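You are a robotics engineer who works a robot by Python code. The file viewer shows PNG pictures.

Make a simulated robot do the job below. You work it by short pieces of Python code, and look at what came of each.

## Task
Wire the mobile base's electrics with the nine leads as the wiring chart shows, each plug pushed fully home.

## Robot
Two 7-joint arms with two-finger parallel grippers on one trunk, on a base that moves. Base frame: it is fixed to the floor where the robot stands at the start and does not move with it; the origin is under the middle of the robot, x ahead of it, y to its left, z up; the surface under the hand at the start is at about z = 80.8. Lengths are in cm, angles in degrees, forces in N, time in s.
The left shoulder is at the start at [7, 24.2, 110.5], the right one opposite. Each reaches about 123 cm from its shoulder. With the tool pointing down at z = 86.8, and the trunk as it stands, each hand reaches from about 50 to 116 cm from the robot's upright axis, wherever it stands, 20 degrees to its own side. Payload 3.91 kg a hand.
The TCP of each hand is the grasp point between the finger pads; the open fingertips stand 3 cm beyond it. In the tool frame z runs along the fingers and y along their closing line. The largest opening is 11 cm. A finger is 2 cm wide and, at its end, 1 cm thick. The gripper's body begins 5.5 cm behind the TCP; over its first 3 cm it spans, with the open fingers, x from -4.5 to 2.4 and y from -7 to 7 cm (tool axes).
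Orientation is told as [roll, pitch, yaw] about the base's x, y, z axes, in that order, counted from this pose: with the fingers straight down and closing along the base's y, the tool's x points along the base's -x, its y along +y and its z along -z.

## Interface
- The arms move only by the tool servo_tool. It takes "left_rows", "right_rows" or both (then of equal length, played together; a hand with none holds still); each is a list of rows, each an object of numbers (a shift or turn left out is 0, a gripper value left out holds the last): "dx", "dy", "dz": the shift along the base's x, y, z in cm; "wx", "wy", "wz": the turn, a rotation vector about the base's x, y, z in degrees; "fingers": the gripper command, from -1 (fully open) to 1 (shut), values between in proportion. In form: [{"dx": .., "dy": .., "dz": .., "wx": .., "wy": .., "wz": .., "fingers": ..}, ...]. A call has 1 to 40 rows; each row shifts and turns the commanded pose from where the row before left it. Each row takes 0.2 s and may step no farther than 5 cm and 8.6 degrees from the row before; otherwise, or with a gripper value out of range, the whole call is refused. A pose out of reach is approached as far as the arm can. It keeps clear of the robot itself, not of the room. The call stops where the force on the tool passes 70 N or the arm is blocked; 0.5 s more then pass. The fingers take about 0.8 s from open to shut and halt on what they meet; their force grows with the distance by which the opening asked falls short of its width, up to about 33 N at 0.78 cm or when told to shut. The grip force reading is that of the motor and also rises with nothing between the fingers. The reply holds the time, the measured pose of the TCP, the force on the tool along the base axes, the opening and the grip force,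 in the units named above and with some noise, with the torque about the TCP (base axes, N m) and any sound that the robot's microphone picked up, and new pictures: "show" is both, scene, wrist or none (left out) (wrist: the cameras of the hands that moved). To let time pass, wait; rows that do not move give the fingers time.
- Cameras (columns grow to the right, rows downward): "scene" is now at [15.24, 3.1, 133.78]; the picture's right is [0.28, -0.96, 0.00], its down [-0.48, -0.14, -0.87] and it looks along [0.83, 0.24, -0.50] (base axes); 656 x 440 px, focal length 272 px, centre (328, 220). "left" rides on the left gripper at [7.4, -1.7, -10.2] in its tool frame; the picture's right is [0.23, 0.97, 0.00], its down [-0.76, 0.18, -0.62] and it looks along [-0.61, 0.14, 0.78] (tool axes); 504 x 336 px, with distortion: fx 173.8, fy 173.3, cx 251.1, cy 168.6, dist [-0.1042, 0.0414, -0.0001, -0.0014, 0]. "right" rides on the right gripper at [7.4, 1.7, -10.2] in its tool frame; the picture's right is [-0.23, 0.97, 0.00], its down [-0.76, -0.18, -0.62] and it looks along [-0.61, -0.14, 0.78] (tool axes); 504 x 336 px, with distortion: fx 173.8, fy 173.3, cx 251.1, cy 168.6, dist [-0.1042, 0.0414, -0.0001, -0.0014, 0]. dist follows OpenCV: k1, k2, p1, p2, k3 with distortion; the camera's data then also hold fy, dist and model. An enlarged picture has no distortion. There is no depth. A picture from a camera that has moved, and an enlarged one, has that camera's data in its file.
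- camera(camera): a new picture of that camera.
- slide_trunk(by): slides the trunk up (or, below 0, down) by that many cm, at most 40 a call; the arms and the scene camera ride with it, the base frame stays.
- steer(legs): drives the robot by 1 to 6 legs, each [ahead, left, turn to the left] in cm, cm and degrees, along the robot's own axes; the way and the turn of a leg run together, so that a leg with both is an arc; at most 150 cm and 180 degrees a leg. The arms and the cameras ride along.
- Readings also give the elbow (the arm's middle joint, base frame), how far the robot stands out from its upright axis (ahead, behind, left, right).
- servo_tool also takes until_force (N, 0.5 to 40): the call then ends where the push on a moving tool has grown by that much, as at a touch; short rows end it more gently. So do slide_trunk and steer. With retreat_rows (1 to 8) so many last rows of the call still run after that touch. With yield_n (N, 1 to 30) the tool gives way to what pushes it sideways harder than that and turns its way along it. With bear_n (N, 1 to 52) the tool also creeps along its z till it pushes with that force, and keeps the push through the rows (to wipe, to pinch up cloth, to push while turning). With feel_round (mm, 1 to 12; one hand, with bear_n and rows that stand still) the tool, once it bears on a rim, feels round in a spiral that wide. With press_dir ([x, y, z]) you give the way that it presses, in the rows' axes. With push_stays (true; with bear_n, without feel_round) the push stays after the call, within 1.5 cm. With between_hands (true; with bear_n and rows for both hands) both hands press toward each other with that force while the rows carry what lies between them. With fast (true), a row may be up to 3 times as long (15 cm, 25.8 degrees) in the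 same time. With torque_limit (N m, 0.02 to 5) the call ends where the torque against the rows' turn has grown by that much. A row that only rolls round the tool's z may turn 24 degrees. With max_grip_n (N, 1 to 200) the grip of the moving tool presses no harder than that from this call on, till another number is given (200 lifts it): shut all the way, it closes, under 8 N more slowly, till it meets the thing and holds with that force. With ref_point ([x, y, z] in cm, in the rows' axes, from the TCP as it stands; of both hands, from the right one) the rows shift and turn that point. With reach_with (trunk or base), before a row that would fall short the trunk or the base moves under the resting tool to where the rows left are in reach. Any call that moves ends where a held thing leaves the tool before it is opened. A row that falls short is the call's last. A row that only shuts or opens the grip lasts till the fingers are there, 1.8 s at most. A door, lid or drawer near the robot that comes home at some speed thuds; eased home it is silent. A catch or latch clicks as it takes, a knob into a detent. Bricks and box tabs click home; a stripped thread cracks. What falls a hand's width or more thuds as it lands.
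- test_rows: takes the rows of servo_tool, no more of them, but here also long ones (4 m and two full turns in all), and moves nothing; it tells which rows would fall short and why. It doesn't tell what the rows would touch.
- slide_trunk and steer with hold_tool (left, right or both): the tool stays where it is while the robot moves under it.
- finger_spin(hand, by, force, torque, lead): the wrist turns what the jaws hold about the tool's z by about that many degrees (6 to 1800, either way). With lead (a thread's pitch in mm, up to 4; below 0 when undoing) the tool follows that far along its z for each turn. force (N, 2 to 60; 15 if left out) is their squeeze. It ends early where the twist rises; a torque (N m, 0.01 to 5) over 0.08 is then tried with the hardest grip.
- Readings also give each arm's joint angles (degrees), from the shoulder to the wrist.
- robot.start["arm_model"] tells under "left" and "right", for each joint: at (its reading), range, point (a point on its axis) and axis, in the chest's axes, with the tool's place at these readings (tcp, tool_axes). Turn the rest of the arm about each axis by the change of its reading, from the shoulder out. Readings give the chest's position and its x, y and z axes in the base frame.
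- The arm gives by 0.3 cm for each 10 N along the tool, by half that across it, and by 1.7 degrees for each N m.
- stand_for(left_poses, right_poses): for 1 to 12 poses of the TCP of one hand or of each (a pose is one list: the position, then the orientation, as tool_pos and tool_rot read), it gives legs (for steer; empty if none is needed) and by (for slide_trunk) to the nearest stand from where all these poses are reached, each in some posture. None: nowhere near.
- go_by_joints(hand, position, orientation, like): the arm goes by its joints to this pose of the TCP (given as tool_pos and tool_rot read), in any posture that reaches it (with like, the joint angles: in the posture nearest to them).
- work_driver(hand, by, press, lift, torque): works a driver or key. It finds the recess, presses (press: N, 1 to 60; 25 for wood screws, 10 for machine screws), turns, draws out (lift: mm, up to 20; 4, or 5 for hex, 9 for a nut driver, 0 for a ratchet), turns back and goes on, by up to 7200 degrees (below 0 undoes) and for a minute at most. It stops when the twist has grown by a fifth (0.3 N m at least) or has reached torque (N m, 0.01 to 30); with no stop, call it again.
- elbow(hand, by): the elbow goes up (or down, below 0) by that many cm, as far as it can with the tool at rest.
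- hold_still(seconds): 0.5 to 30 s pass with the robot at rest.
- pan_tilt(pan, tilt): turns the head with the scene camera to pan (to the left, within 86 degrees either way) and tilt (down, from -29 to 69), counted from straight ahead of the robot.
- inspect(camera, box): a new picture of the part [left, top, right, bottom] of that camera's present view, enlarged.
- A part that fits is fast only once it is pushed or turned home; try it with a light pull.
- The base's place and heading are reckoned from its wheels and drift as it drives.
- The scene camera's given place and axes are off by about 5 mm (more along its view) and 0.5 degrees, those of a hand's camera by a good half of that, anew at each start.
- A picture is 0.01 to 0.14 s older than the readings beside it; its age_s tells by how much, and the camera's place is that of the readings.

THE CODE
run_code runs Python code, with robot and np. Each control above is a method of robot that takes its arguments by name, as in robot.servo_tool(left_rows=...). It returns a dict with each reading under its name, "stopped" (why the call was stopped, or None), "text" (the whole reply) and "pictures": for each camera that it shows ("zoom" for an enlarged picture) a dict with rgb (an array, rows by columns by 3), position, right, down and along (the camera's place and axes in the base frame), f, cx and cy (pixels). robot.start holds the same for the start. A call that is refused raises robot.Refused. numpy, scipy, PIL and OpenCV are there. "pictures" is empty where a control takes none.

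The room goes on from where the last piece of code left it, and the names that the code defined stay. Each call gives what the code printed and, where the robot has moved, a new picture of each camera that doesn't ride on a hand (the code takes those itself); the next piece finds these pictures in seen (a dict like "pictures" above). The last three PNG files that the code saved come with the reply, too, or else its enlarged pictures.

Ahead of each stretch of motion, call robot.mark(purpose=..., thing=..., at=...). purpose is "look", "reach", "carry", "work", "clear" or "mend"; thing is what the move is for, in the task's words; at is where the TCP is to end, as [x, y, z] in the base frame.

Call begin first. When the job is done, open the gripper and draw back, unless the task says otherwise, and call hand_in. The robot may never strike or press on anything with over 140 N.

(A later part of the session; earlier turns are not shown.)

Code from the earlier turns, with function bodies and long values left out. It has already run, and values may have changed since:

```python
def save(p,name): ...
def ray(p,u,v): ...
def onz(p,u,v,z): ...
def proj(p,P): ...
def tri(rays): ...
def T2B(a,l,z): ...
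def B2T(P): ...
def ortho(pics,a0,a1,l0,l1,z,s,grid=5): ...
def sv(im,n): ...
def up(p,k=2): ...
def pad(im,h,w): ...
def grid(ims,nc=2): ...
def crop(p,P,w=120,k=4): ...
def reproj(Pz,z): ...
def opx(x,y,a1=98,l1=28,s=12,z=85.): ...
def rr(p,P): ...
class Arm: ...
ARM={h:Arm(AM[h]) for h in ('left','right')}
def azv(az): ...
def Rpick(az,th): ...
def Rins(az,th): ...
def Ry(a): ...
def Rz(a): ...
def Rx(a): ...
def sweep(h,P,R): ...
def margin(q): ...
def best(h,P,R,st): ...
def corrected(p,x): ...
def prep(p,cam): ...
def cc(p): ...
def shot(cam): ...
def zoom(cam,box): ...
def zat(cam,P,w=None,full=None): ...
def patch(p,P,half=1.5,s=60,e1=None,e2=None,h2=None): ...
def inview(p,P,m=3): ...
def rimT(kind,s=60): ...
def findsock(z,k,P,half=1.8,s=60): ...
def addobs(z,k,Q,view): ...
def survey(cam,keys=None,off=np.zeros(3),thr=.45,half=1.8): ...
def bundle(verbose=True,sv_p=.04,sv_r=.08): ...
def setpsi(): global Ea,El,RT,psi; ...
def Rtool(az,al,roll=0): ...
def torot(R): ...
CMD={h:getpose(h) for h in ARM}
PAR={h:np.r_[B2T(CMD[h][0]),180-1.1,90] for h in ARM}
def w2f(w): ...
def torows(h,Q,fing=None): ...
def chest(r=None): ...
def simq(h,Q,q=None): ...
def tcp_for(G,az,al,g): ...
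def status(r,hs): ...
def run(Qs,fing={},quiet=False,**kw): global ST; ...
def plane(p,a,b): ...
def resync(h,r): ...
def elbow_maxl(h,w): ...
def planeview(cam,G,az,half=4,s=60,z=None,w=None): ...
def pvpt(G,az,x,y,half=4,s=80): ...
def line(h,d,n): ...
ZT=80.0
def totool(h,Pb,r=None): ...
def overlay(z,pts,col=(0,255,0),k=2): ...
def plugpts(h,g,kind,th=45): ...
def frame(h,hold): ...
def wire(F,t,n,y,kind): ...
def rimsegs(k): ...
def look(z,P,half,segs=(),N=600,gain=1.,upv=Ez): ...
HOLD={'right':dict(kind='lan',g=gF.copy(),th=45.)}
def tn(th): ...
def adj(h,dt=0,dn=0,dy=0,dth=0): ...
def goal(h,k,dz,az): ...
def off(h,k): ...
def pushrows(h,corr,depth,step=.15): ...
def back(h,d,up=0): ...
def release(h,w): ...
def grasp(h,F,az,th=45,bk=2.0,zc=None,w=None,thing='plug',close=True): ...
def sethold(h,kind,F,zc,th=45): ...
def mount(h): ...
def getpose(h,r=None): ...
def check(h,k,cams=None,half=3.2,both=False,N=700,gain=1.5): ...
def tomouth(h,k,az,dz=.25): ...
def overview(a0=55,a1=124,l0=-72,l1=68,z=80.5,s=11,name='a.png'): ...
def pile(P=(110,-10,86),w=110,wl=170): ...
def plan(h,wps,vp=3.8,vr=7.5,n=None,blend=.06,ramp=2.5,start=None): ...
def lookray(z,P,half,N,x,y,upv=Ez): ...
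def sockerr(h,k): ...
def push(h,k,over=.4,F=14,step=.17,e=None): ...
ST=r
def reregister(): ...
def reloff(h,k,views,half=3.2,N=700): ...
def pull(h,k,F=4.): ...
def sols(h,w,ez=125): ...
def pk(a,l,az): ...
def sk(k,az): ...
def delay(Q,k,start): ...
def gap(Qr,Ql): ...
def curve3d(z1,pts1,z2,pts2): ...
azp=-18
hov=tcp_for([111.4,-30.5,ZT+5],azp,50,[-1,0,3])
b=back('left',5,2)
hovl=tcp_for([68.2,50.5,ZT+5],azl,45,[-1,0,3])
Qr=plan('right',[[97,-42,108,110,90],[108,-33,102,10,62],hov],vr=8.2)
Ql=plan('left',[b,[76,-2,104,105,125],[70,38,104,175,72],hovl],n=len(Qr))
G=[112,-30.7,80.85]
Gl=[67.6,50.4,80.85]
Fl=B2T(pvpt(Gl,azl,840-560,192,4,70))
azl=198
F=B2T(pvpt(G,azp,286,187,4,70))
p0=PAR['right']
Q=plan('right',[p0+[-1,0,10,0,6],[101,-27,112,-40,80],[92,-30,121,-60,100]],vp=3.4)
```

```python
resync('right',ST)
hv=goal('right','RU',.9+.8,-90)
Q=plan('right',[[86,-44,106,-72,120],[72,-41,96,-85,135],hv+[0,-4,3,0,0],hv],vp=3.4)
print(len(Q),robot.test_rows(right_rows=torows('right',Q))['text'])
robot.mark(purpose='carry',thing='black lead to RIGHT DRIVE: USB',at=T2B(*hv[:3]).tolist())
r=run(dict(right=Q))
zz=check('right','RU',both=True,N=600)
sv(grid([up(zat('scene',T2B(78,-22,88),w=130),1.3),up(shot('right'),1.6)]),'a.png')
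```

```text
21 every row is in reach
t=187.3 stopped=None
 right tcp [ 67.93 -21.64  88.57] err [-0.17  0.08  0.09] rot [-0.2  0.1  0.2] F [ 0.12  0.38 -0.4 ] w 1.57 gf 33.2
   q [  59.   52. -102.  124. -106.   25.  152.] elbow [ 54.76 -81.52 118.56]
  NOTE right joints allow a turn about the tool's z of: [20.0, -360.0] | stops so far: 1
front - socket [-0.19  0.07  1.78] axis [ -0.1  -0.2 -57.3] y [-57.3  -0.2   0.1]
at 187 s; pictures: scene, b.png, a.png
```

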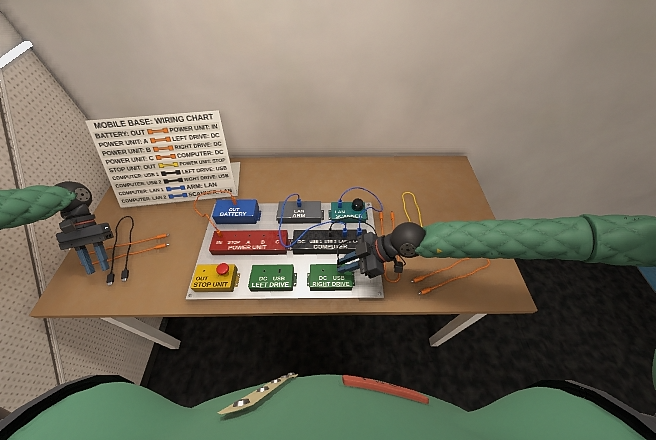

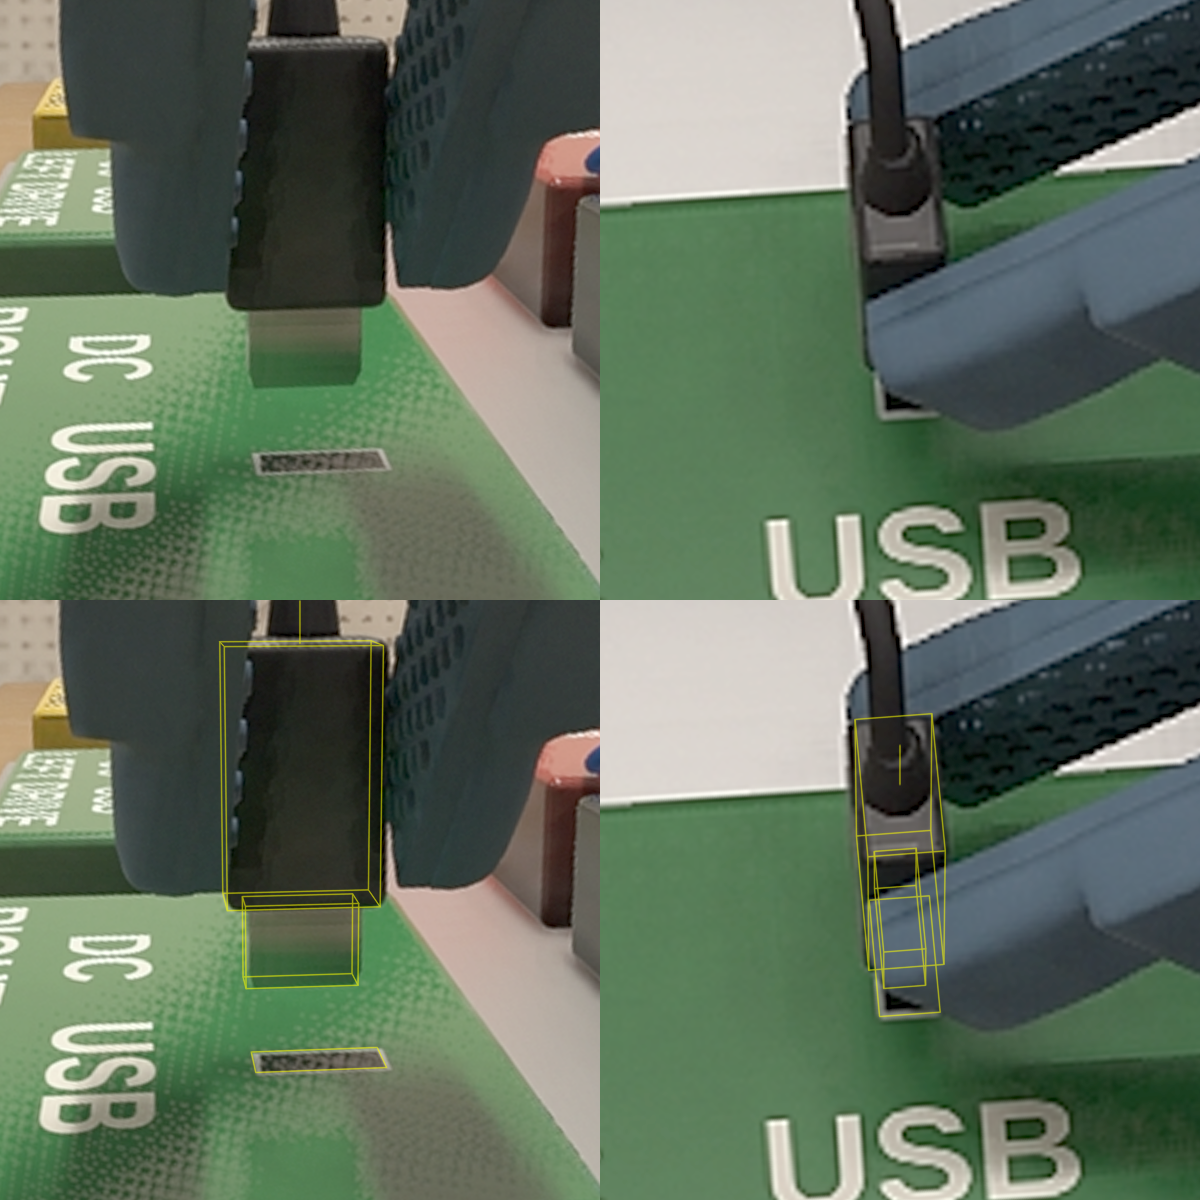

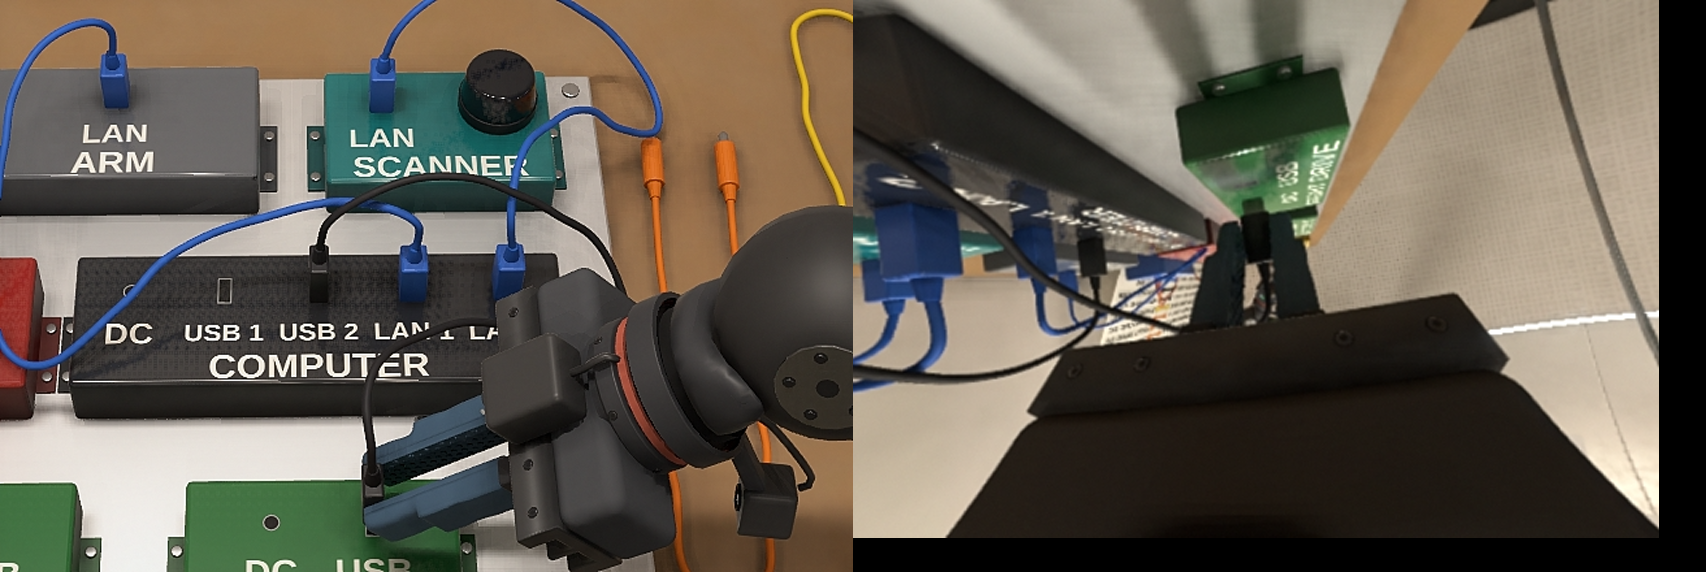

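```python
adj('right',dn=-.03,dy=-.03)
r=push('right','RU',e=np.r_[off('right','RU')[:2]-[-.17,.10],0])
if 'snap' in r['text']: pull('right','RU',F=3.5)
zz=check('right','RU',both=True,N=500)
```

```text
offset [-0.17  0.1   1.78]
t=190.0 stopped=None
 right tcp [ 68.08 -21.76  86.83] err [-0.19  0.07  0.53] rot [ 0.19 -0.07  0.16] F [-1.42 -0.18  8.1 ] w 1.57 gf 33.3
   q [  58.   52. -103.  122. -104.   23.  149.] elbow [ 55.22 -81.33 117.94]
  NOTE right joints allow a turn about the tool's z of: [30.0, -360.0] | heard: snap | stops so far: 1
after push [0.01 0.01 0.06]
pull force [ 2.25  2.12 -2.6 ] off [ 0.12  0.07 -0.04] []
front - socket [ 0.12  0.07 -0.04] axis [  0.06  -0.27 -57.3 ] y [-57.3   -0.02  -0.06]
at 191 s; pictures: scene, b.png
```

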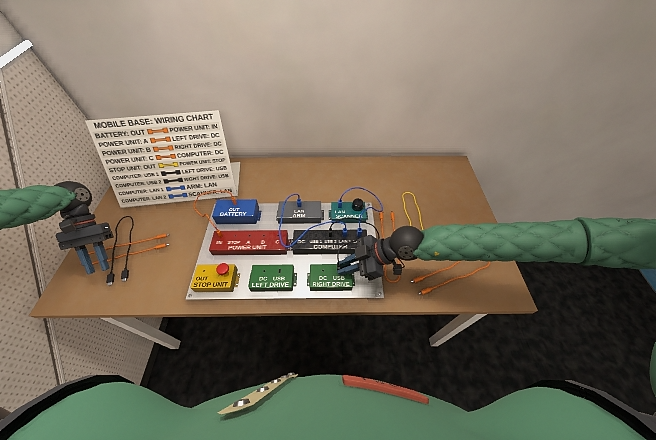

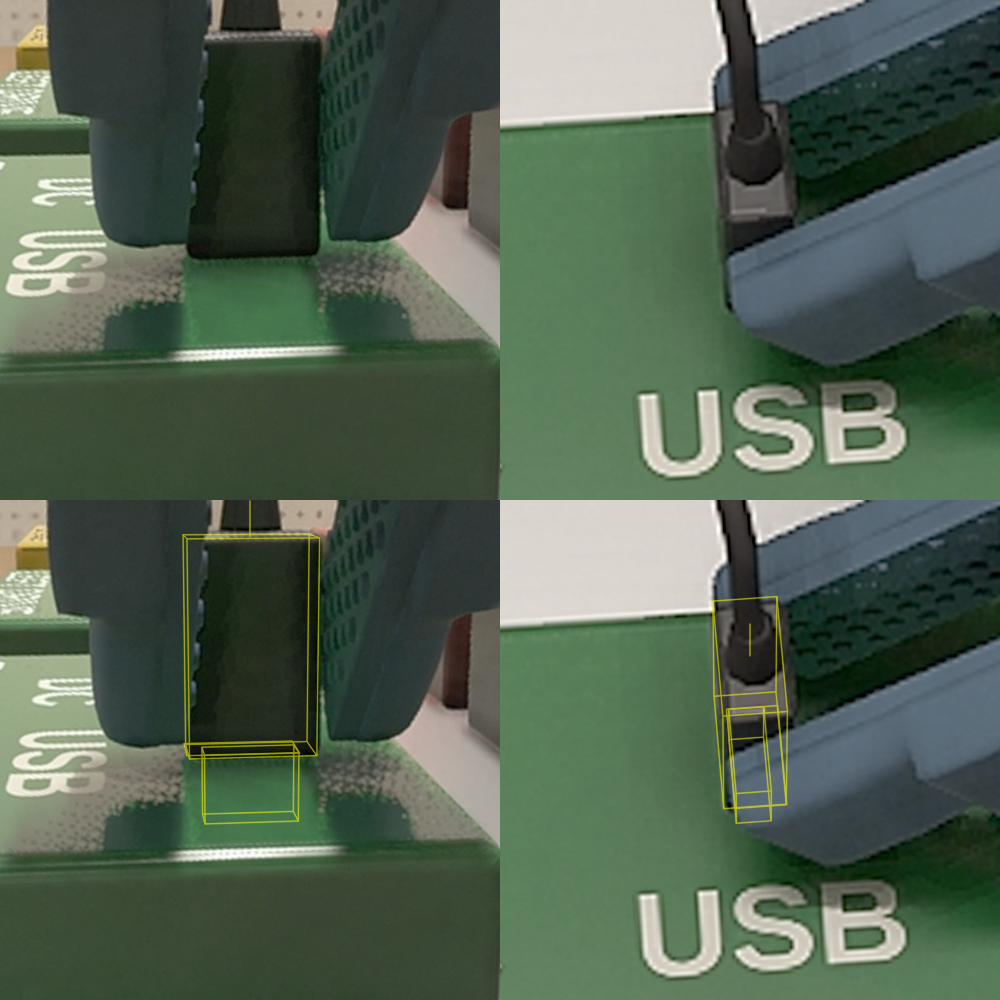

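```python
b=back('right',5.5,1.5)
robot.mark(purpose='clear',thing='black plug in RIGHT DRIVE: USB',at=T2B(*b[:3]).tolist())
release('right',2.8);b=back('right',5.5,1.5)
r=run(dict(right=plan('right',[b,[66,-24,103,-90,135]])))
wt=np.array([69,8,102,270,130.])
np.set_printoptions(precision=0)
for ez in (120,127,134): print(*sols('right',wt,ez))
np.set_printoptions(precision=2)
def jpath(h,q1,n=11):
    c,Rc=chest();q0=np.array(ST[h+'_joint angles']);out=[]
    for f in np.linspace(0,1,n):
        p,R,pts,_=ARM[h].fk(q0+(np.array(q1)-q0)*f,True);out.append(np.r_[B2T(c+Rc@p),B2T(c+Rc@(p+R@mount(h)[0])),B2T(c+Rc@pts[3])])
    return np.array(out).round(0)
lk=sols('right',wt,127)[1][:7];print(jpath('right',lk))
```

```text
t=193.6 stopped=None
 right tcp [ 65.72 -23.93 103.26] err [-0.28  0.07  0.26] rot [ 0.11 -0.02 -0.21] F [ 0.19  0.26 -0.7 ] w 2.77 gf 0.1
   q [  69.   59.  -98.  138. -106.   37.  164.] elbow [ 53.57 -85.47 126.31]
  NOTE right joints allow a turn about the tool's z of: [10.0, -360.0] | stops so far: 1
[  70.   17.  -96.  117. -121.   49. -167.   74.  -54.  119.] [ 70.  17. -96. 117.  59. -49.  13.  74. -54. 119.]
[  80.   15. -105.  117. -121.   40. -159.   77.  -52.  127.] [  80.   15. -105.  117.   59.  -40.   21.   77.  -52.  127.]
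[  87.   13. -111.  117. -122.   34. -153.   78.  -51.  133.] [  87.   13. -111.  117.   58.  -34.   27.   78.  -51.  133.]
[[ 65. -24. 104.  63. -37. 106.  53. -86. 126.]
 [ 64. -19. 106.  64. -32. 106.  57. -83. 126.]
 [ 64. -15. 109.  65. -27. 106.  60. -81. 125.]
 [ 66. -11. 111.  66. -23. 107.  63. -78. 125.]
 [ 68.  -7. 113.  67. -18. 107.  66. -74. 125.]
 [ 70.  -3. 113.  68. -14. 108.  68. -71. 125.]
 [ 72.   0. 113.  69. -11. 107.  71. -68. 125.]
 [ 73.   3. 111.  70.  -9. 107.  73. -64. 126.]
 [ 73.   5. 108.  70.  -7. 106.  75. -60. 126.]
 [ 72.   7. 105.  69.  -5. 106.  76. -56. 127.]
 [ 69.   8. 103.  68.  -4. 106.  77. -52. 128.]]
at 194 s; pictures: scene
```

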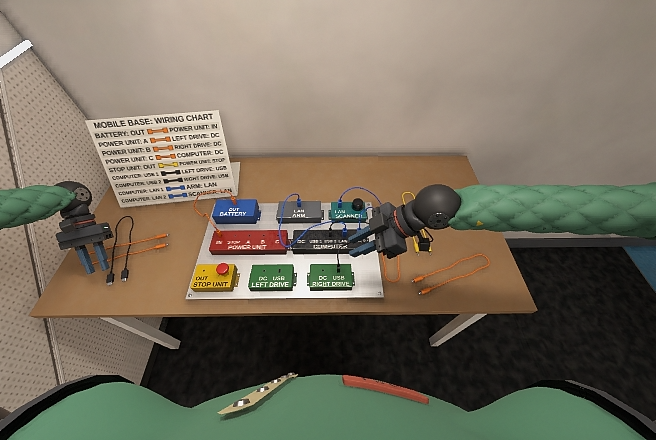

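```python
robot.mark(purpose='reach',thing='left black lead, its hanging second plug',at=T2B(*wt[:3]).tolist())
r=robot.go_by_joints(hand='right',position=T2B(*wt[:3]).tolist(),orientation=torot(Rtool(*wt[3:])).tolist(),like=lk.tolist());ST=r
PAR['right']=wt.copy();CMD['right']=(T2B(*wt[:3]),Rtool(*wt[3:]));status(r,['right']);resync('right',ST)
resync('left',ST)
r=grasp('left',Fl,azl,th=45,bk=1.9,w=2.7,thing='left black lead, first plug')
sethold('left','usb',Fl,80.45,45)
zz=check('left',None,cams=('left','right'),N=500)
```

```text
t=198.8 stopped=None
 right tcp [ 69.05   8.   102.  ] err [0.05 0.   0.  ] rot [0.28 0.23 0.  ] F [-0.75 -1.02  0.  ] w 2.77 gf 0.1
   q [  78.   16. -104.  119.   58.  -42.   21.] elbow [ 77.11 -53.26 126.17]
  NOTE stops so far: 1
t=201.8 stopped=stopped in row 6 (left hand): the force on the tool changed by as much as was asked; the commanded pose now lies on the row's line, as far along as the tool got
 left tcp [69.58 50.96 82.87] err [-0.04 -0.13  0.3 ] rot [-0.09  0.27  0.03] F [-0.53 -0.35  0.9 ] w 2.76 gf 0.0
   q [  69.   74. -110.   83.  109.  -90.   22.] elbow [ 43.78  58.87 130.  ]
  NOTE left joints allow a turn about the tool's z of: [190.0, -150.0] | stops so far: 1 | stopped in row 6 (left hand): the force on the tool changed by as much as was asked; the commanded pose now lies on the row's line, as far along as the tool got
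corner [68.22 50.52 80.05]
t=202.5 stopped=None
 left tcp [69.52 51.1  82.88] err [-0.05  0.15  0.01] rot [-0.07 -0.53 -0.07] F [-0.29  0.09 -0.6 ] w 1.57 gf 32.8
   q [  69.   74. -110.   83.  109.  -90.   22.] elbow [ 43.64  58.71 130.  ]
  NOTE left joints allow a turn about the tool's z of: [190.0, -150.0] | stops so far: 1
hold [0.63 0.02 4.05]
at 203 s; pictures: scene, b.png
```

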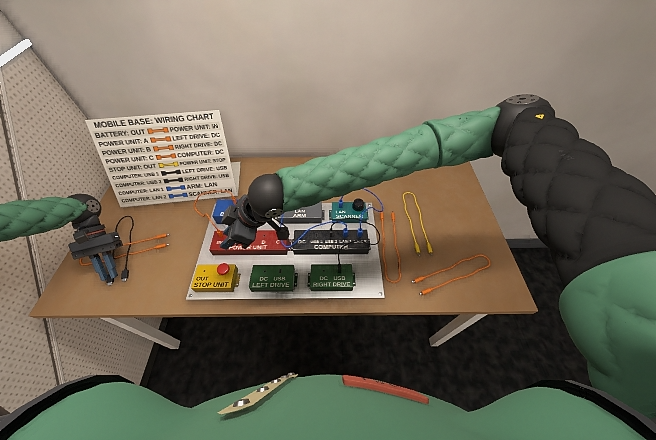

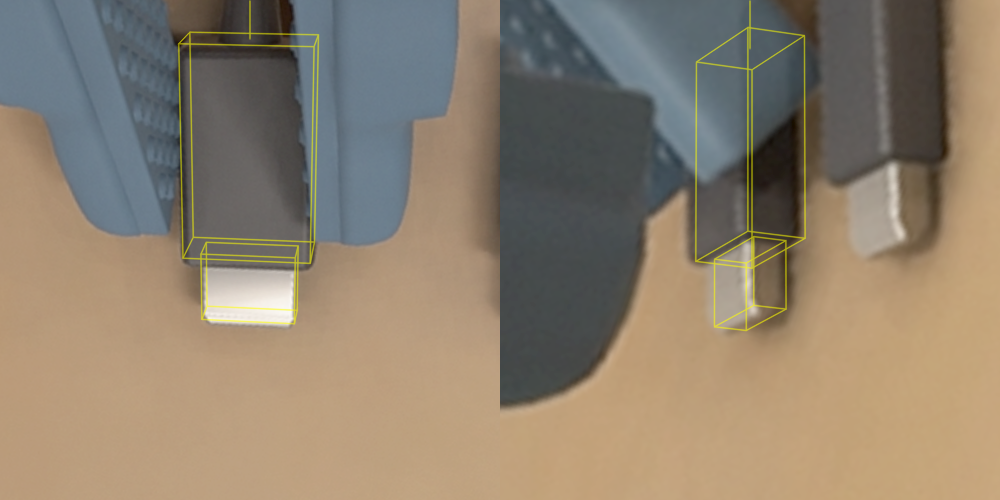

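```python
adj('left',dt=.07,dn=.08);resync('left',ST)
Q=plan('left',[[74,52,96,198,50],[86,53,110,195,62],[94,53,123,190,75]],vp=2.6)
print(len(Q),np.round([elbow_maxl('left',w) for w in Q[::2]]),robot.test_rows(left_rows=torows('left',Q))['text'])
np.set_printoptions(precision=0);print(simq('left',Q)[::5]);np.set_printoptions(precision=2)
```

```text
21 [59. 60. 60. 60. 60. 60. 59. 59. 58. 58. 58.] every row is in reach
[[  69.   73. -110.   82.  109.  -90.   21.    0.   45.   59.  130.]
 [  77.   78. -106.   87.  107.  -97.   25.    0.   42.   60.  133.]
 [  84.   77. -102.   85.  104. -102.   25.    0.   43.   60.  135.]
 [  91.   73.  -97.   81.  100. -105.   23.    0.   47.   59.  137.]
 [  96.   71.  -95.   78.   97. -106.   19.    0.   49.   58.  140.]]
at 203 s; pictures: scene
```

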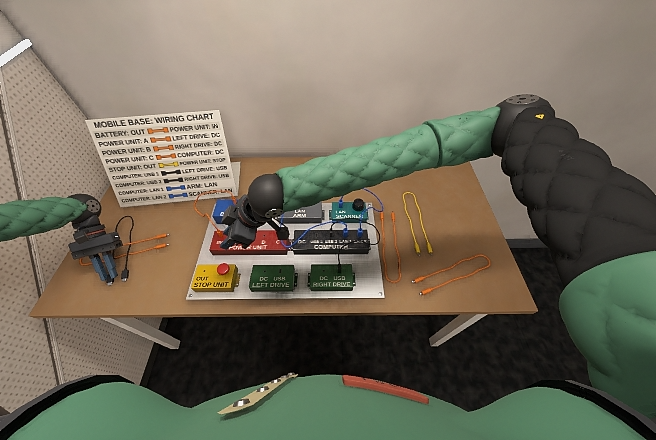

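```python
robot.mark(purpose='carry',thing='left black lead, drawn out of the pile',at=T2B(*Q[-1][:3]).tolist())
r=run(dict(left=Q))
sv(grid([up(zat('scene',T2B(82,48,84),w=130),1.3),up(zat('right',T2B(82,50,86),w=150),1.6)]),'b.png')
```

```text
t=207.7 stopped=None
 left tcp [ 93.88  52.96 123.01] err [-0.12 -0.04  0.01] rot [0.14 0.22 0.15] F [0.06 0.19 0.7 ] w 1.57 gf 32.3
   q [  96.   72.  -93.   80.   96. -107.   21.] elbow [ 47.86  58.1  139.76]
  NOTE left joints allow a turn about the tool's z of: [190.0, -150.0] | stops so far: 1
at 208 s; pictures: scene, b.png
```

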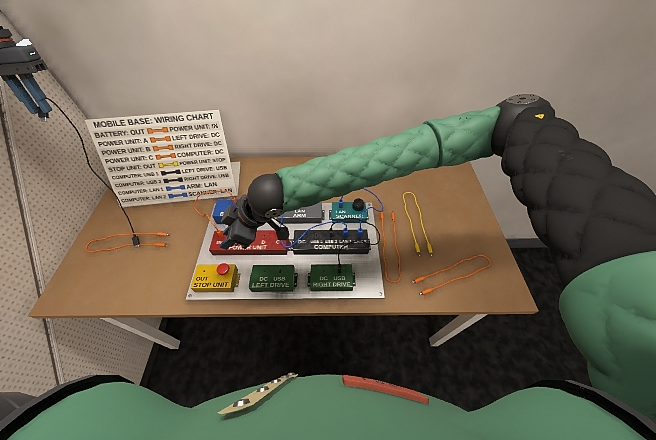

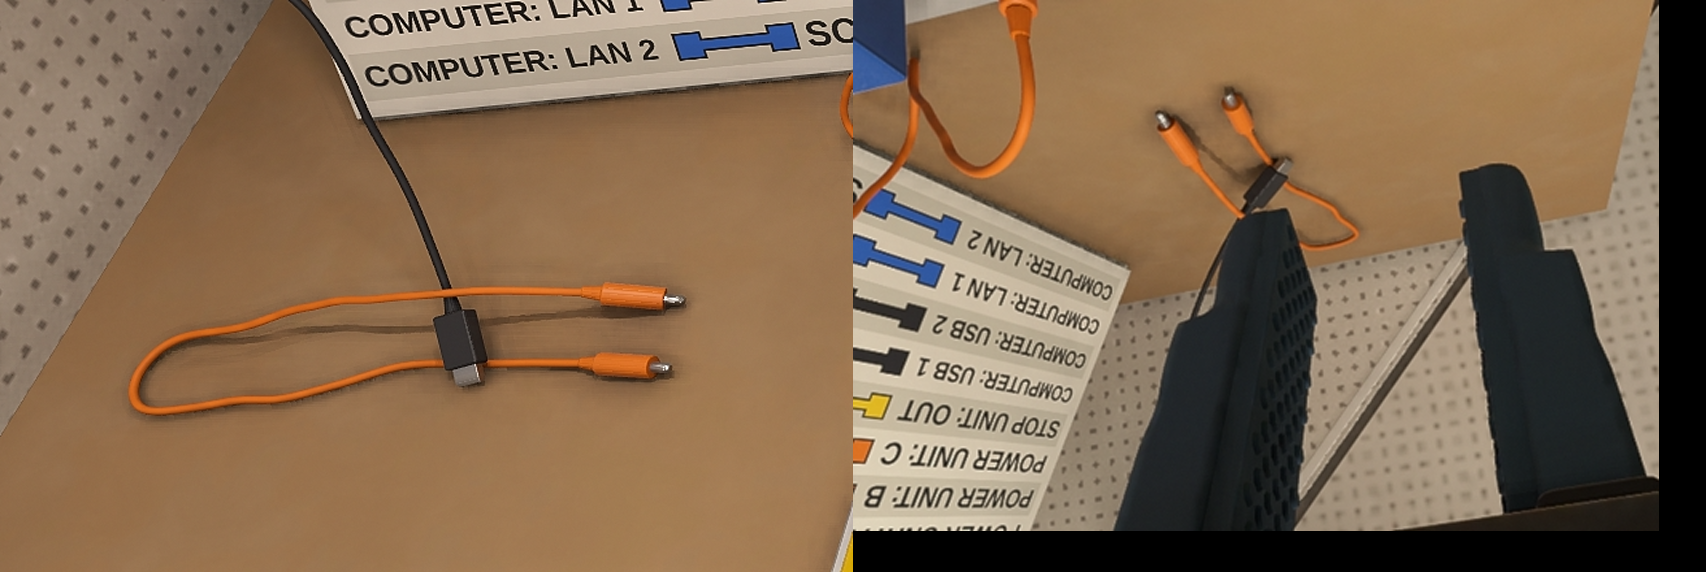

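```python
Q=plan('left',[[97,52,129,185,80],[95,50,135,175,85]],vp=1.8)
print(robot.test_rows(left_rows=torows('left',Q))['text'])
robot.mark(purpose='carry',thing='left black lead, drawn out of the pile',at=T2B(*Q[-1][:3]).tolist())
r=run(dict(left=Q))
sv(grid([up(zat('scene',T2B(85,48,86),w=130),1.3),up(zat('right',T2B(88,50,88),w=200),1.6)]),'b.png')
```

```text
every row is in reach
t=210.7 stopped=None
 left tcp [ 94.89  49.93 135.  ] err [-0.11 -0.07  0.  ] rot [0.09 0.04 0.2 ] F [ 0.25  0.13 -0.3 ] w 1.57 gf 33.4
   q [ 102.   72.  -87.   85.   93. -109.   10.] elbow [ 47.7   57.8  142.42]
  NOTE left joints allow a turn about the tool's z of: [180.0, -160.0] | stops so far: 1
at 212 s; pictures: scene, b.png
```

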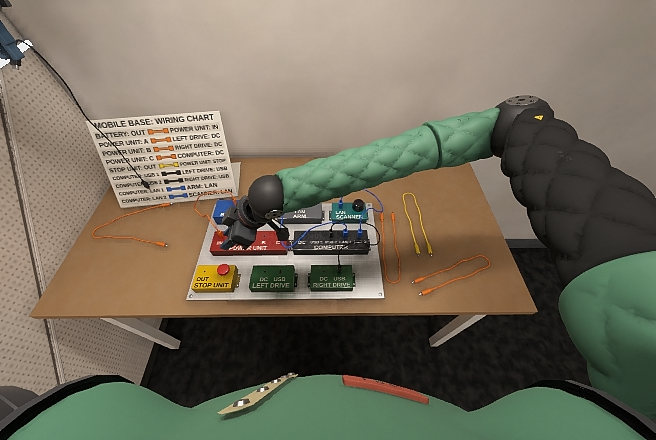

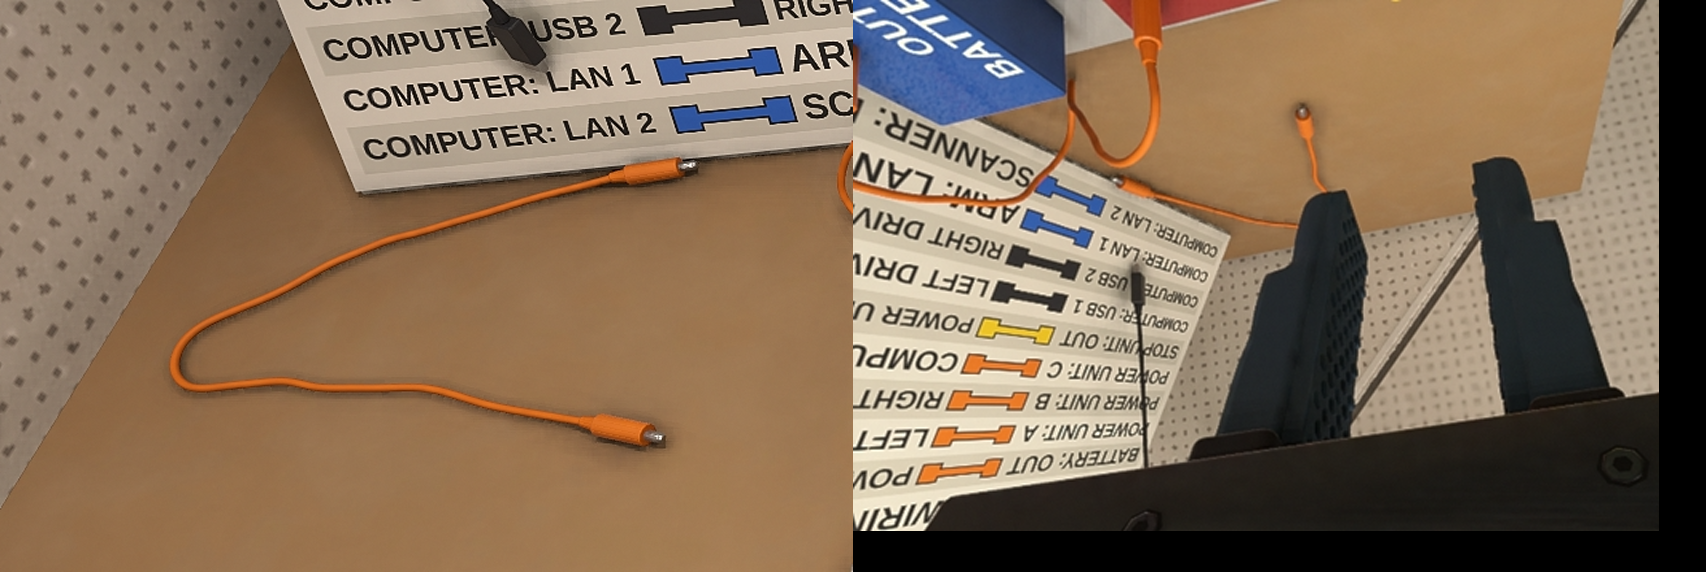

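```python
resync('left',ST)
Q=plan('left',[[84,44,140,140,95],[73,33,140,90,108]],vp=2.4,vr=6,ramp=6.5)
print(len(Q),np.round([elbow_maxl('left',w) for w in Q[::2]]),robot.test_rows(left_rows=torows('left',Q))['text'])
np.set_printoptions(precision=0);print(simq('left',Q)[::5]);np.set_printoptions(precision=2)
```

```text
22 [58. 58. 59. 60. 61. 61. 62. 62. 62. 62. 62.] every row is in reach
[[ 101.   71.  -88.   83.   93. -108.    9.    0.   48.   58.  142.]
 [ 103.   76.  -86.   93.   94. -107.   -1.    0.   44.   59.  142.]
 [ 105.   83.  -82.  107.  101. -104.  -20.    0.   37.   61.  141.]
 [ 105.   87.  -81.  115.  111. -100.  -41.    0.   34.   62.  140.]
 [ 105.   88.  -81.  119.  117. -100.  -51.    0.   33.   62.  140.]]
at 212 s; pictures: scene
```

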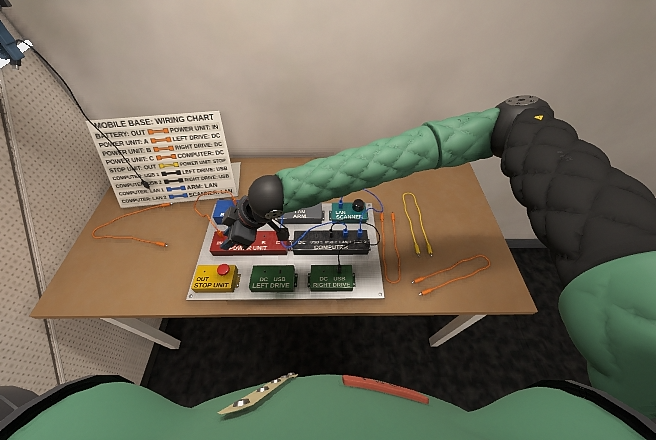

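```python
robot.mark(purpose='carry',thing='left black lead, to the right hand',at=T2B(*Q[-1][:3]).tolist())
r=run(dict(left=Q))
sv(grid([up(zat('scene',T2B(73,27,95),w=130),1.3),up(shot('right'),1.6)]),'b.png')
```

```text
t=216.4 stopped=None
 left tcp [ 73.15  33.05 139.99] err [ 0.15  0.05 -0.01] rot [-0.1   0.17  0.  ] F [ 0.16 -0.47 -1.1 ] w 1.58 gf 32.7
   q [ 101.   88.  -76.  120.  118. -100.  -51.] elbow [ 32.22  61.87 139.78]
  NOTE left joints allow a turn about the tool's z of: [120.0, -220.0] | stops so far: 1
at 217 s; pictures: scene, b.png
```

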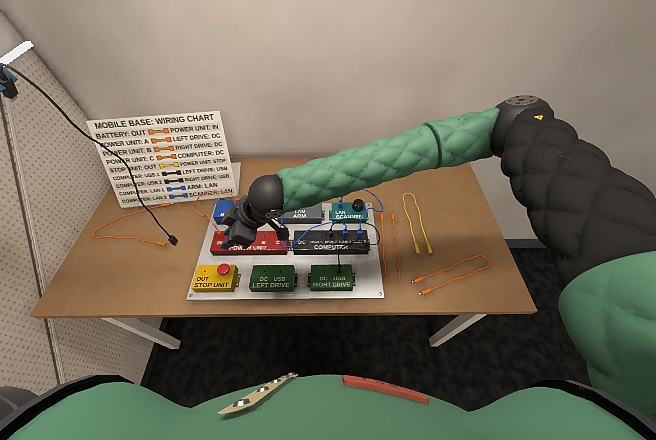

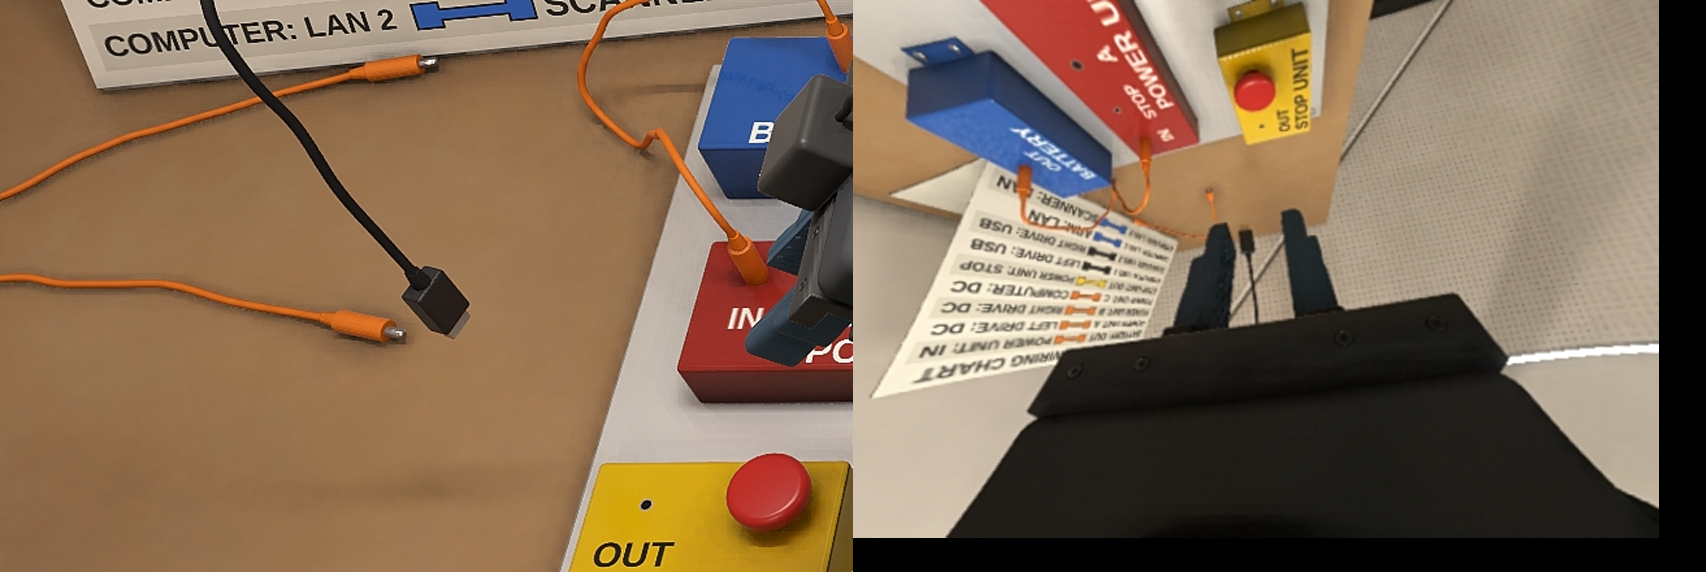

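```python
S=shot('scene');Rr=shot('right')
P,e=tri([ray(S,173,240.5),ray(Rr,(1246-853)/1.6,241/1.6)]);print(B2T(P),e)
zs=[zat('scene',P),zat('right',P)];Ph=P
sv(grid([look(z,P,3.2,N=700,gain=1.8) for z in zs]),'b.png')
```

```text
[72.42 26.51 94.67] [0.03845568482940983, 0.03845568482938955]
at 217 s; pictures: b.png
```

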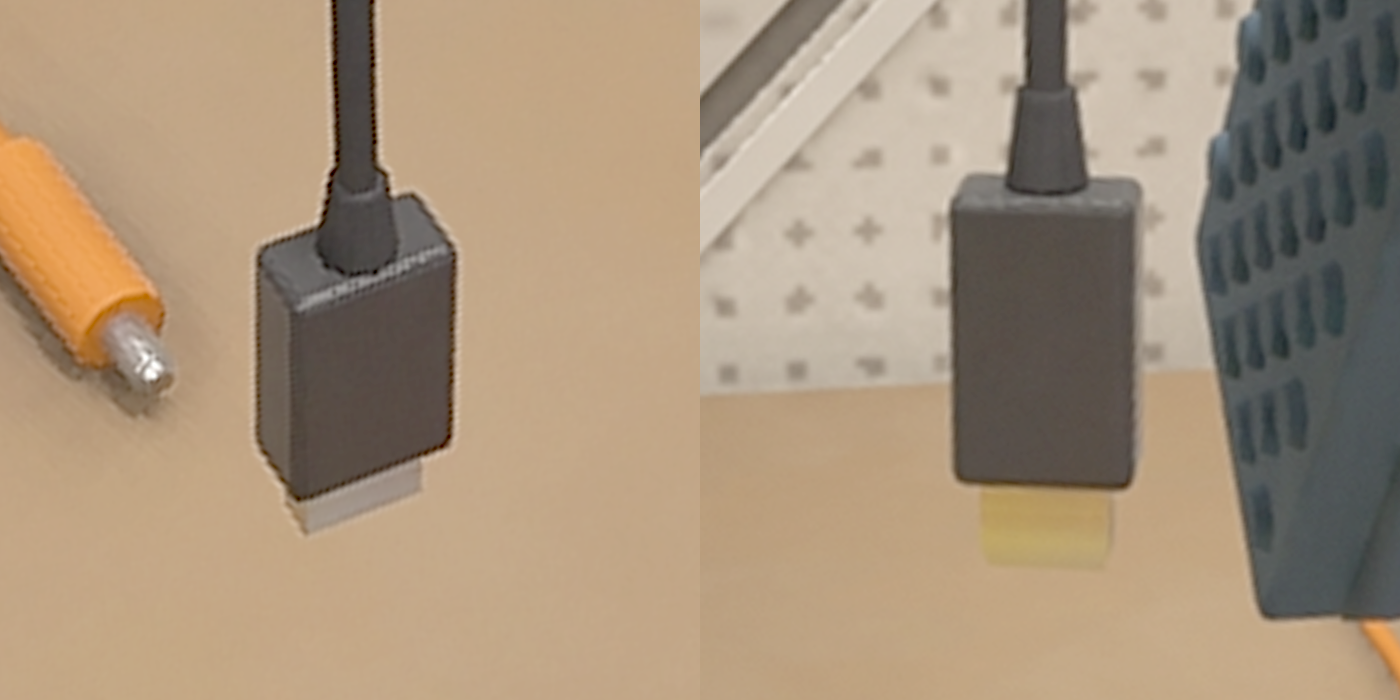

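```python
cs=[tri([lookray(zs[0],Ph,3.2,700,*a),lookray(zs[1],Ph,3.2,700,*b)]) for a,b in [((297,310),(252,207)),((457,250),(436,215)),((298,503),(253,485)),((453,445),(433,492))]]
for P,e in cs: print(B2T(P),round(e[0],3))
c=np.array([B2T(p) for p,e in cs]);wv=(c[1]+c[3]-c[0]-c[2])/2;tv=(c[2]+c[3]-c[0]-c[1])/2
print('width dir',np.degrees(np.arctan2(wv[1],wv[0])),np.linalg.norm(wv),'axis',tv/np.linalg.norm(tv)*57.3,np.linalg.norm(tv))
azg=270+np.degrees(np.arctan2(wv[1],wv[0]));th=40
Fc=c.mean(0)-.4*azv(azg)-[0,0,1.37]
t_,n_=tn(th);gA=np.array([1,0,3.])+.55*t_-.65*n_;print(gA,(gA-[-1,0,3])@n_,(gA-[-1,0,3])@t_)
g=tcp_for(Fc,azg,90+th,gA);print(g)
Q=plan('right',[g+np.r_[4*azv(azg)+[0,0,.8],0,0],g],vp=2.4)
print(robot.test_rows(right_rows=torows('right',Q))['text'])
robot.mark(purpose='reach',thing='left black lead, its hanging second plug',at=T2B(*g[:3]).tolist())
r=run(dict(right=Q),fing=dict(right=3.6))
HOLD['right']=dict(kind='usb',g=gA.copy(),th=float(th))
zz=check('right',None,N=600)
```

```text
[71.49 26.2  96.15] 0.004
[73.06 25.77 96.12] 0.011
[71.48 26.21 93.52] 0.005
[73.05 25.77 93.5 ] 0.019
width dir -15.382469926022623 1.6325793156609947 axis [ -0.21   0.06 -57.3 ] 2.6227128498736225
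[0.86 0.   3.84] 0.882088886237956 1.8355752193730785
[ 71.9   24.62  96.94 254.62 130.  ]
every row is in reach
t=219.9 stopped=None
 right tcp [71.87 24.67 97.03] err [-0.03  0.04  0.09] rot [ 0.   -0.1  -0.08] F [0.28 0.22 0.2 ] w 3.57 gf 0.0
   q [  70.   -1. -100.  101.   44.  -51.   38.] elbow [ 75.96 -36.59 118.14]
  NOTE right joints allow a turn about the tool's z of: [150.0, -280.0] | stops so far: 1
at 220 s; pictures: scene, b.png
```

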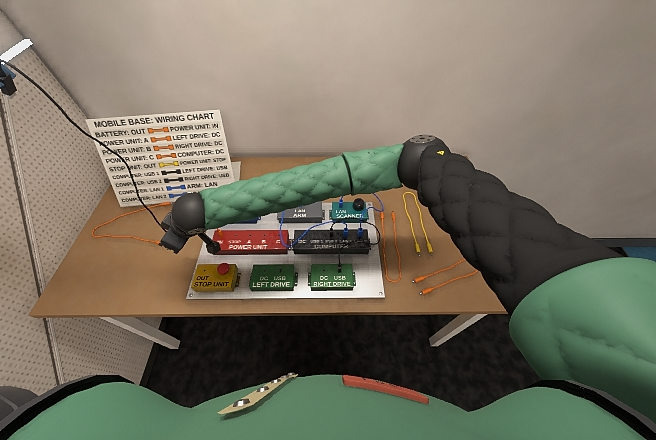

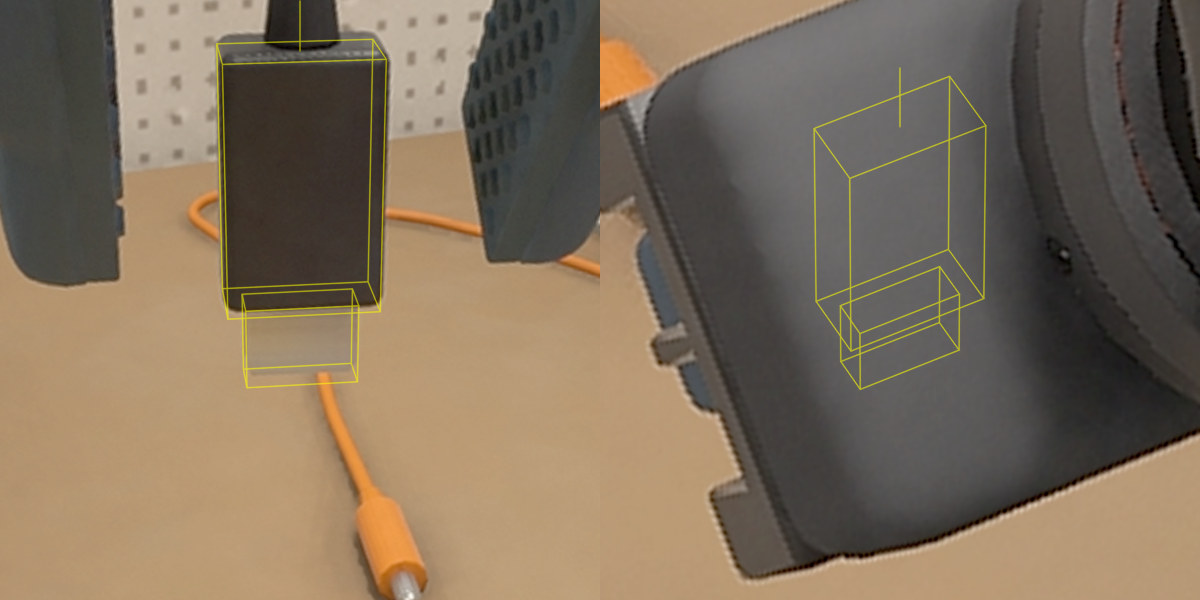

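```python
r=run(dict(right=line('right',[0,0,0],1)),fing=dict(right=0))
adj('right',dt=-.05,dy=0);resync('left',ST);resync('right',ST)
hv=goal('right','LU',.9+.8,270)
Ql=plan('left',[[68,22,128,90,114],[66,15,114,90,120]],vp=2.4)
Qr=plan('right',[[70,10,99,265,130],hv+[0,1,5,0,0],hv],n=len(Ql))
print(len(Qr),gap(Qr,Ql).min(),robot.test_rows(right_rows=torows('right',Qr),left_rows=torows('left',Ql))['text'])
print(np.round([elbow_maxl('left',w) for w in Ql],0))
robot.mark(purpose='carry',thing='black lead to LEFT DRIVE: USB',at=T2B(*hv[:3]).tolist())
r=run(dict(right=Qr,left=Ql))
zz=check('right','LU',cams=('right','scene','left'),both=True,N=540)
```

```text
t=220.6 stopped=None
 right tcp [71.85 24.52 96.76] err [-0.05 -0.1  -0.18] rot [-0.12 -0.03 -0.02] F [-0.57  0.18  0.3 ] w 1.56 gf 32.6
   q [  70.   -1. -100.  101.   44.  -51.   38.] elbow [ 75.65 -36.79 118.29]
  NOTE right joints allow a turn about the tool's z of: [150.0, -280.0] | stops so far: 1
17 28.0 every row is in reach
[62. 62. 62. 62. 63. 63. 63. 63. 63. 63. 63. 63. 62. 62. 62. 62. 62.]
t=224.6 stopped=None
 right tcp [67.97 -3.53 89.13] err [-0.09  0.07  0.16] rot [ 0.1  -0.03 -0.31] F [-0.64  0.31 -0.8 ] w 1.56 gf 33.4
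   q [  72.   27. -112.  120.   48.  -34.   16.] elbow [ 71.65 -63.08 120.5 ]
 left tcp [ 65.85  14.78 114.12] err [-0.15 -0.22  0.12] rot [ 0.12 -0.33 -0.08] F [0.09 0.6  0.2 ] w 1.57 gf 33.1
   q [  90.   88. -100.  141.  101.  -60.  -42.] elbow [ 32.86  61.92 137.  ]
  NOTE left joints allow a turn about the tool's z of: [120.0, -210.0] | right joints allow a turn about the tool's z of: [220.0, -280.0] | stops so far: 1
front - socket [-0.08  0.08  1.86] axis [  0.03   0.1  -57.3 ] y [-57.3    0.31  -0.03]
at 225 s; pictures: scene, b.png
```

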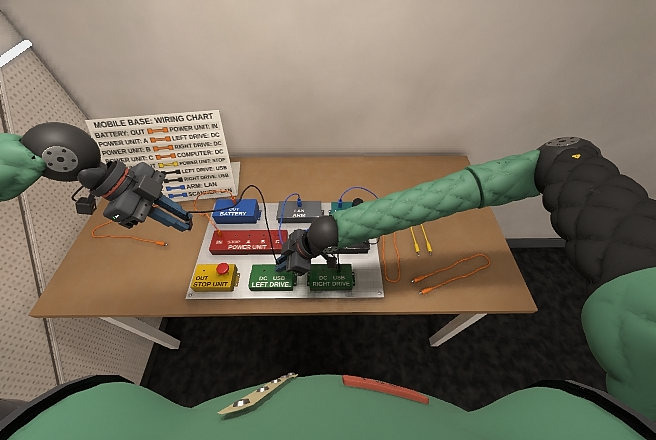

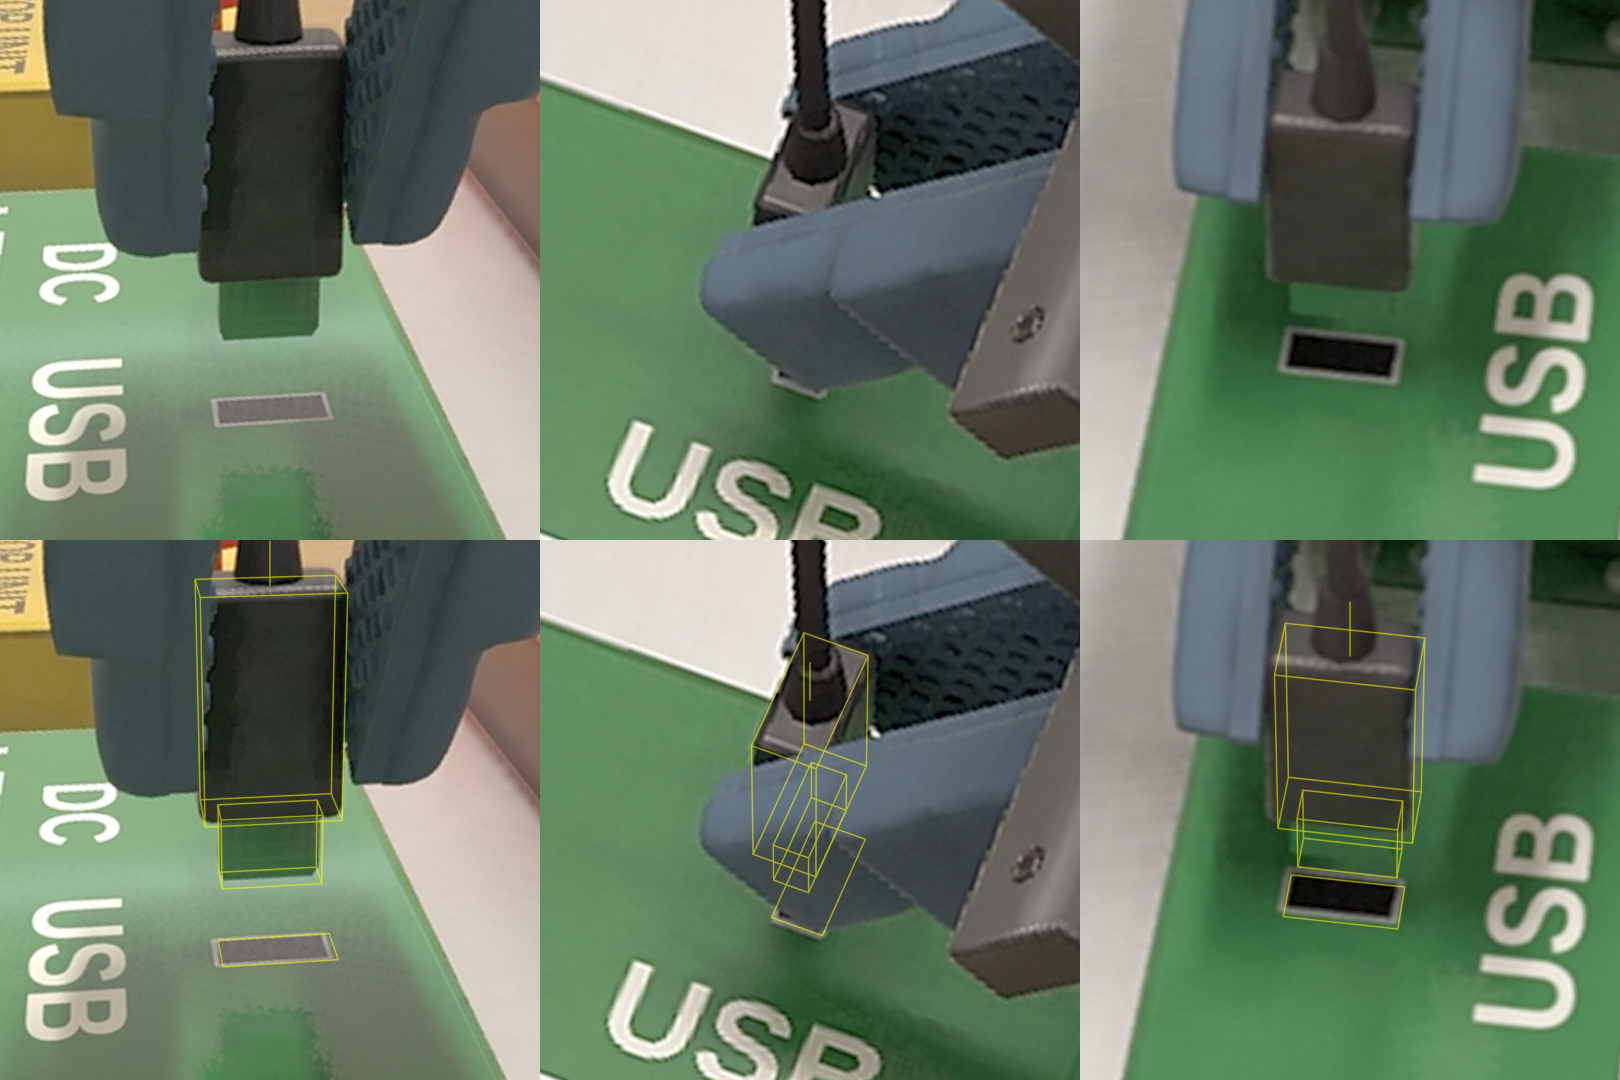

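```python
adj('right',dt=-.05,dn=.04)
r=push('right','LU',e=np.r_[off('right','LU')[:2]-[-.02,.04],0.08])
if 'snap' in r['text']: pull('right','LU',F=4)
zz=check('right','LU',cams=('right','left'),N=500)
sv(grid([up(zat('scene',T2B(74,-8,90),w=150),1.3),up(zat('left',T2B(72,-8,92),w=220),1.6)]),'a.png')
```

```text
offset [-0.02  0.04  1.83]
t=227.5 stopped=None
 right tcp [68.16 -3.65 87.3 ] err [ 0.08 -0.01  0.56] rot [ 0.37 -0.08 -0.24] F [-0.13 -2.06  8.9 ] w 1.56 gf 33.4
   q [  70.   27. -113.  118.   47.  -33.   16.] elbow [ 71.15 -62.85 119.24]
  NOTE right joints allow a turn about the tool's z of: [230.0, -280.0] | heard: snap | stops so far: 1
after push [ 0.11 -0.07  0.09]
pull force [ 0.57 -2.49 -6.2 ] off [ 0.09 -0.16 -0.08] []
front - socket [ 0.09 -0.16 -0.08] axis [ -0.    -0.18 -57.3 ] y [-57.3    0.26   0.  ]
at 228 s; pictures: scene, b.png, a.png
```

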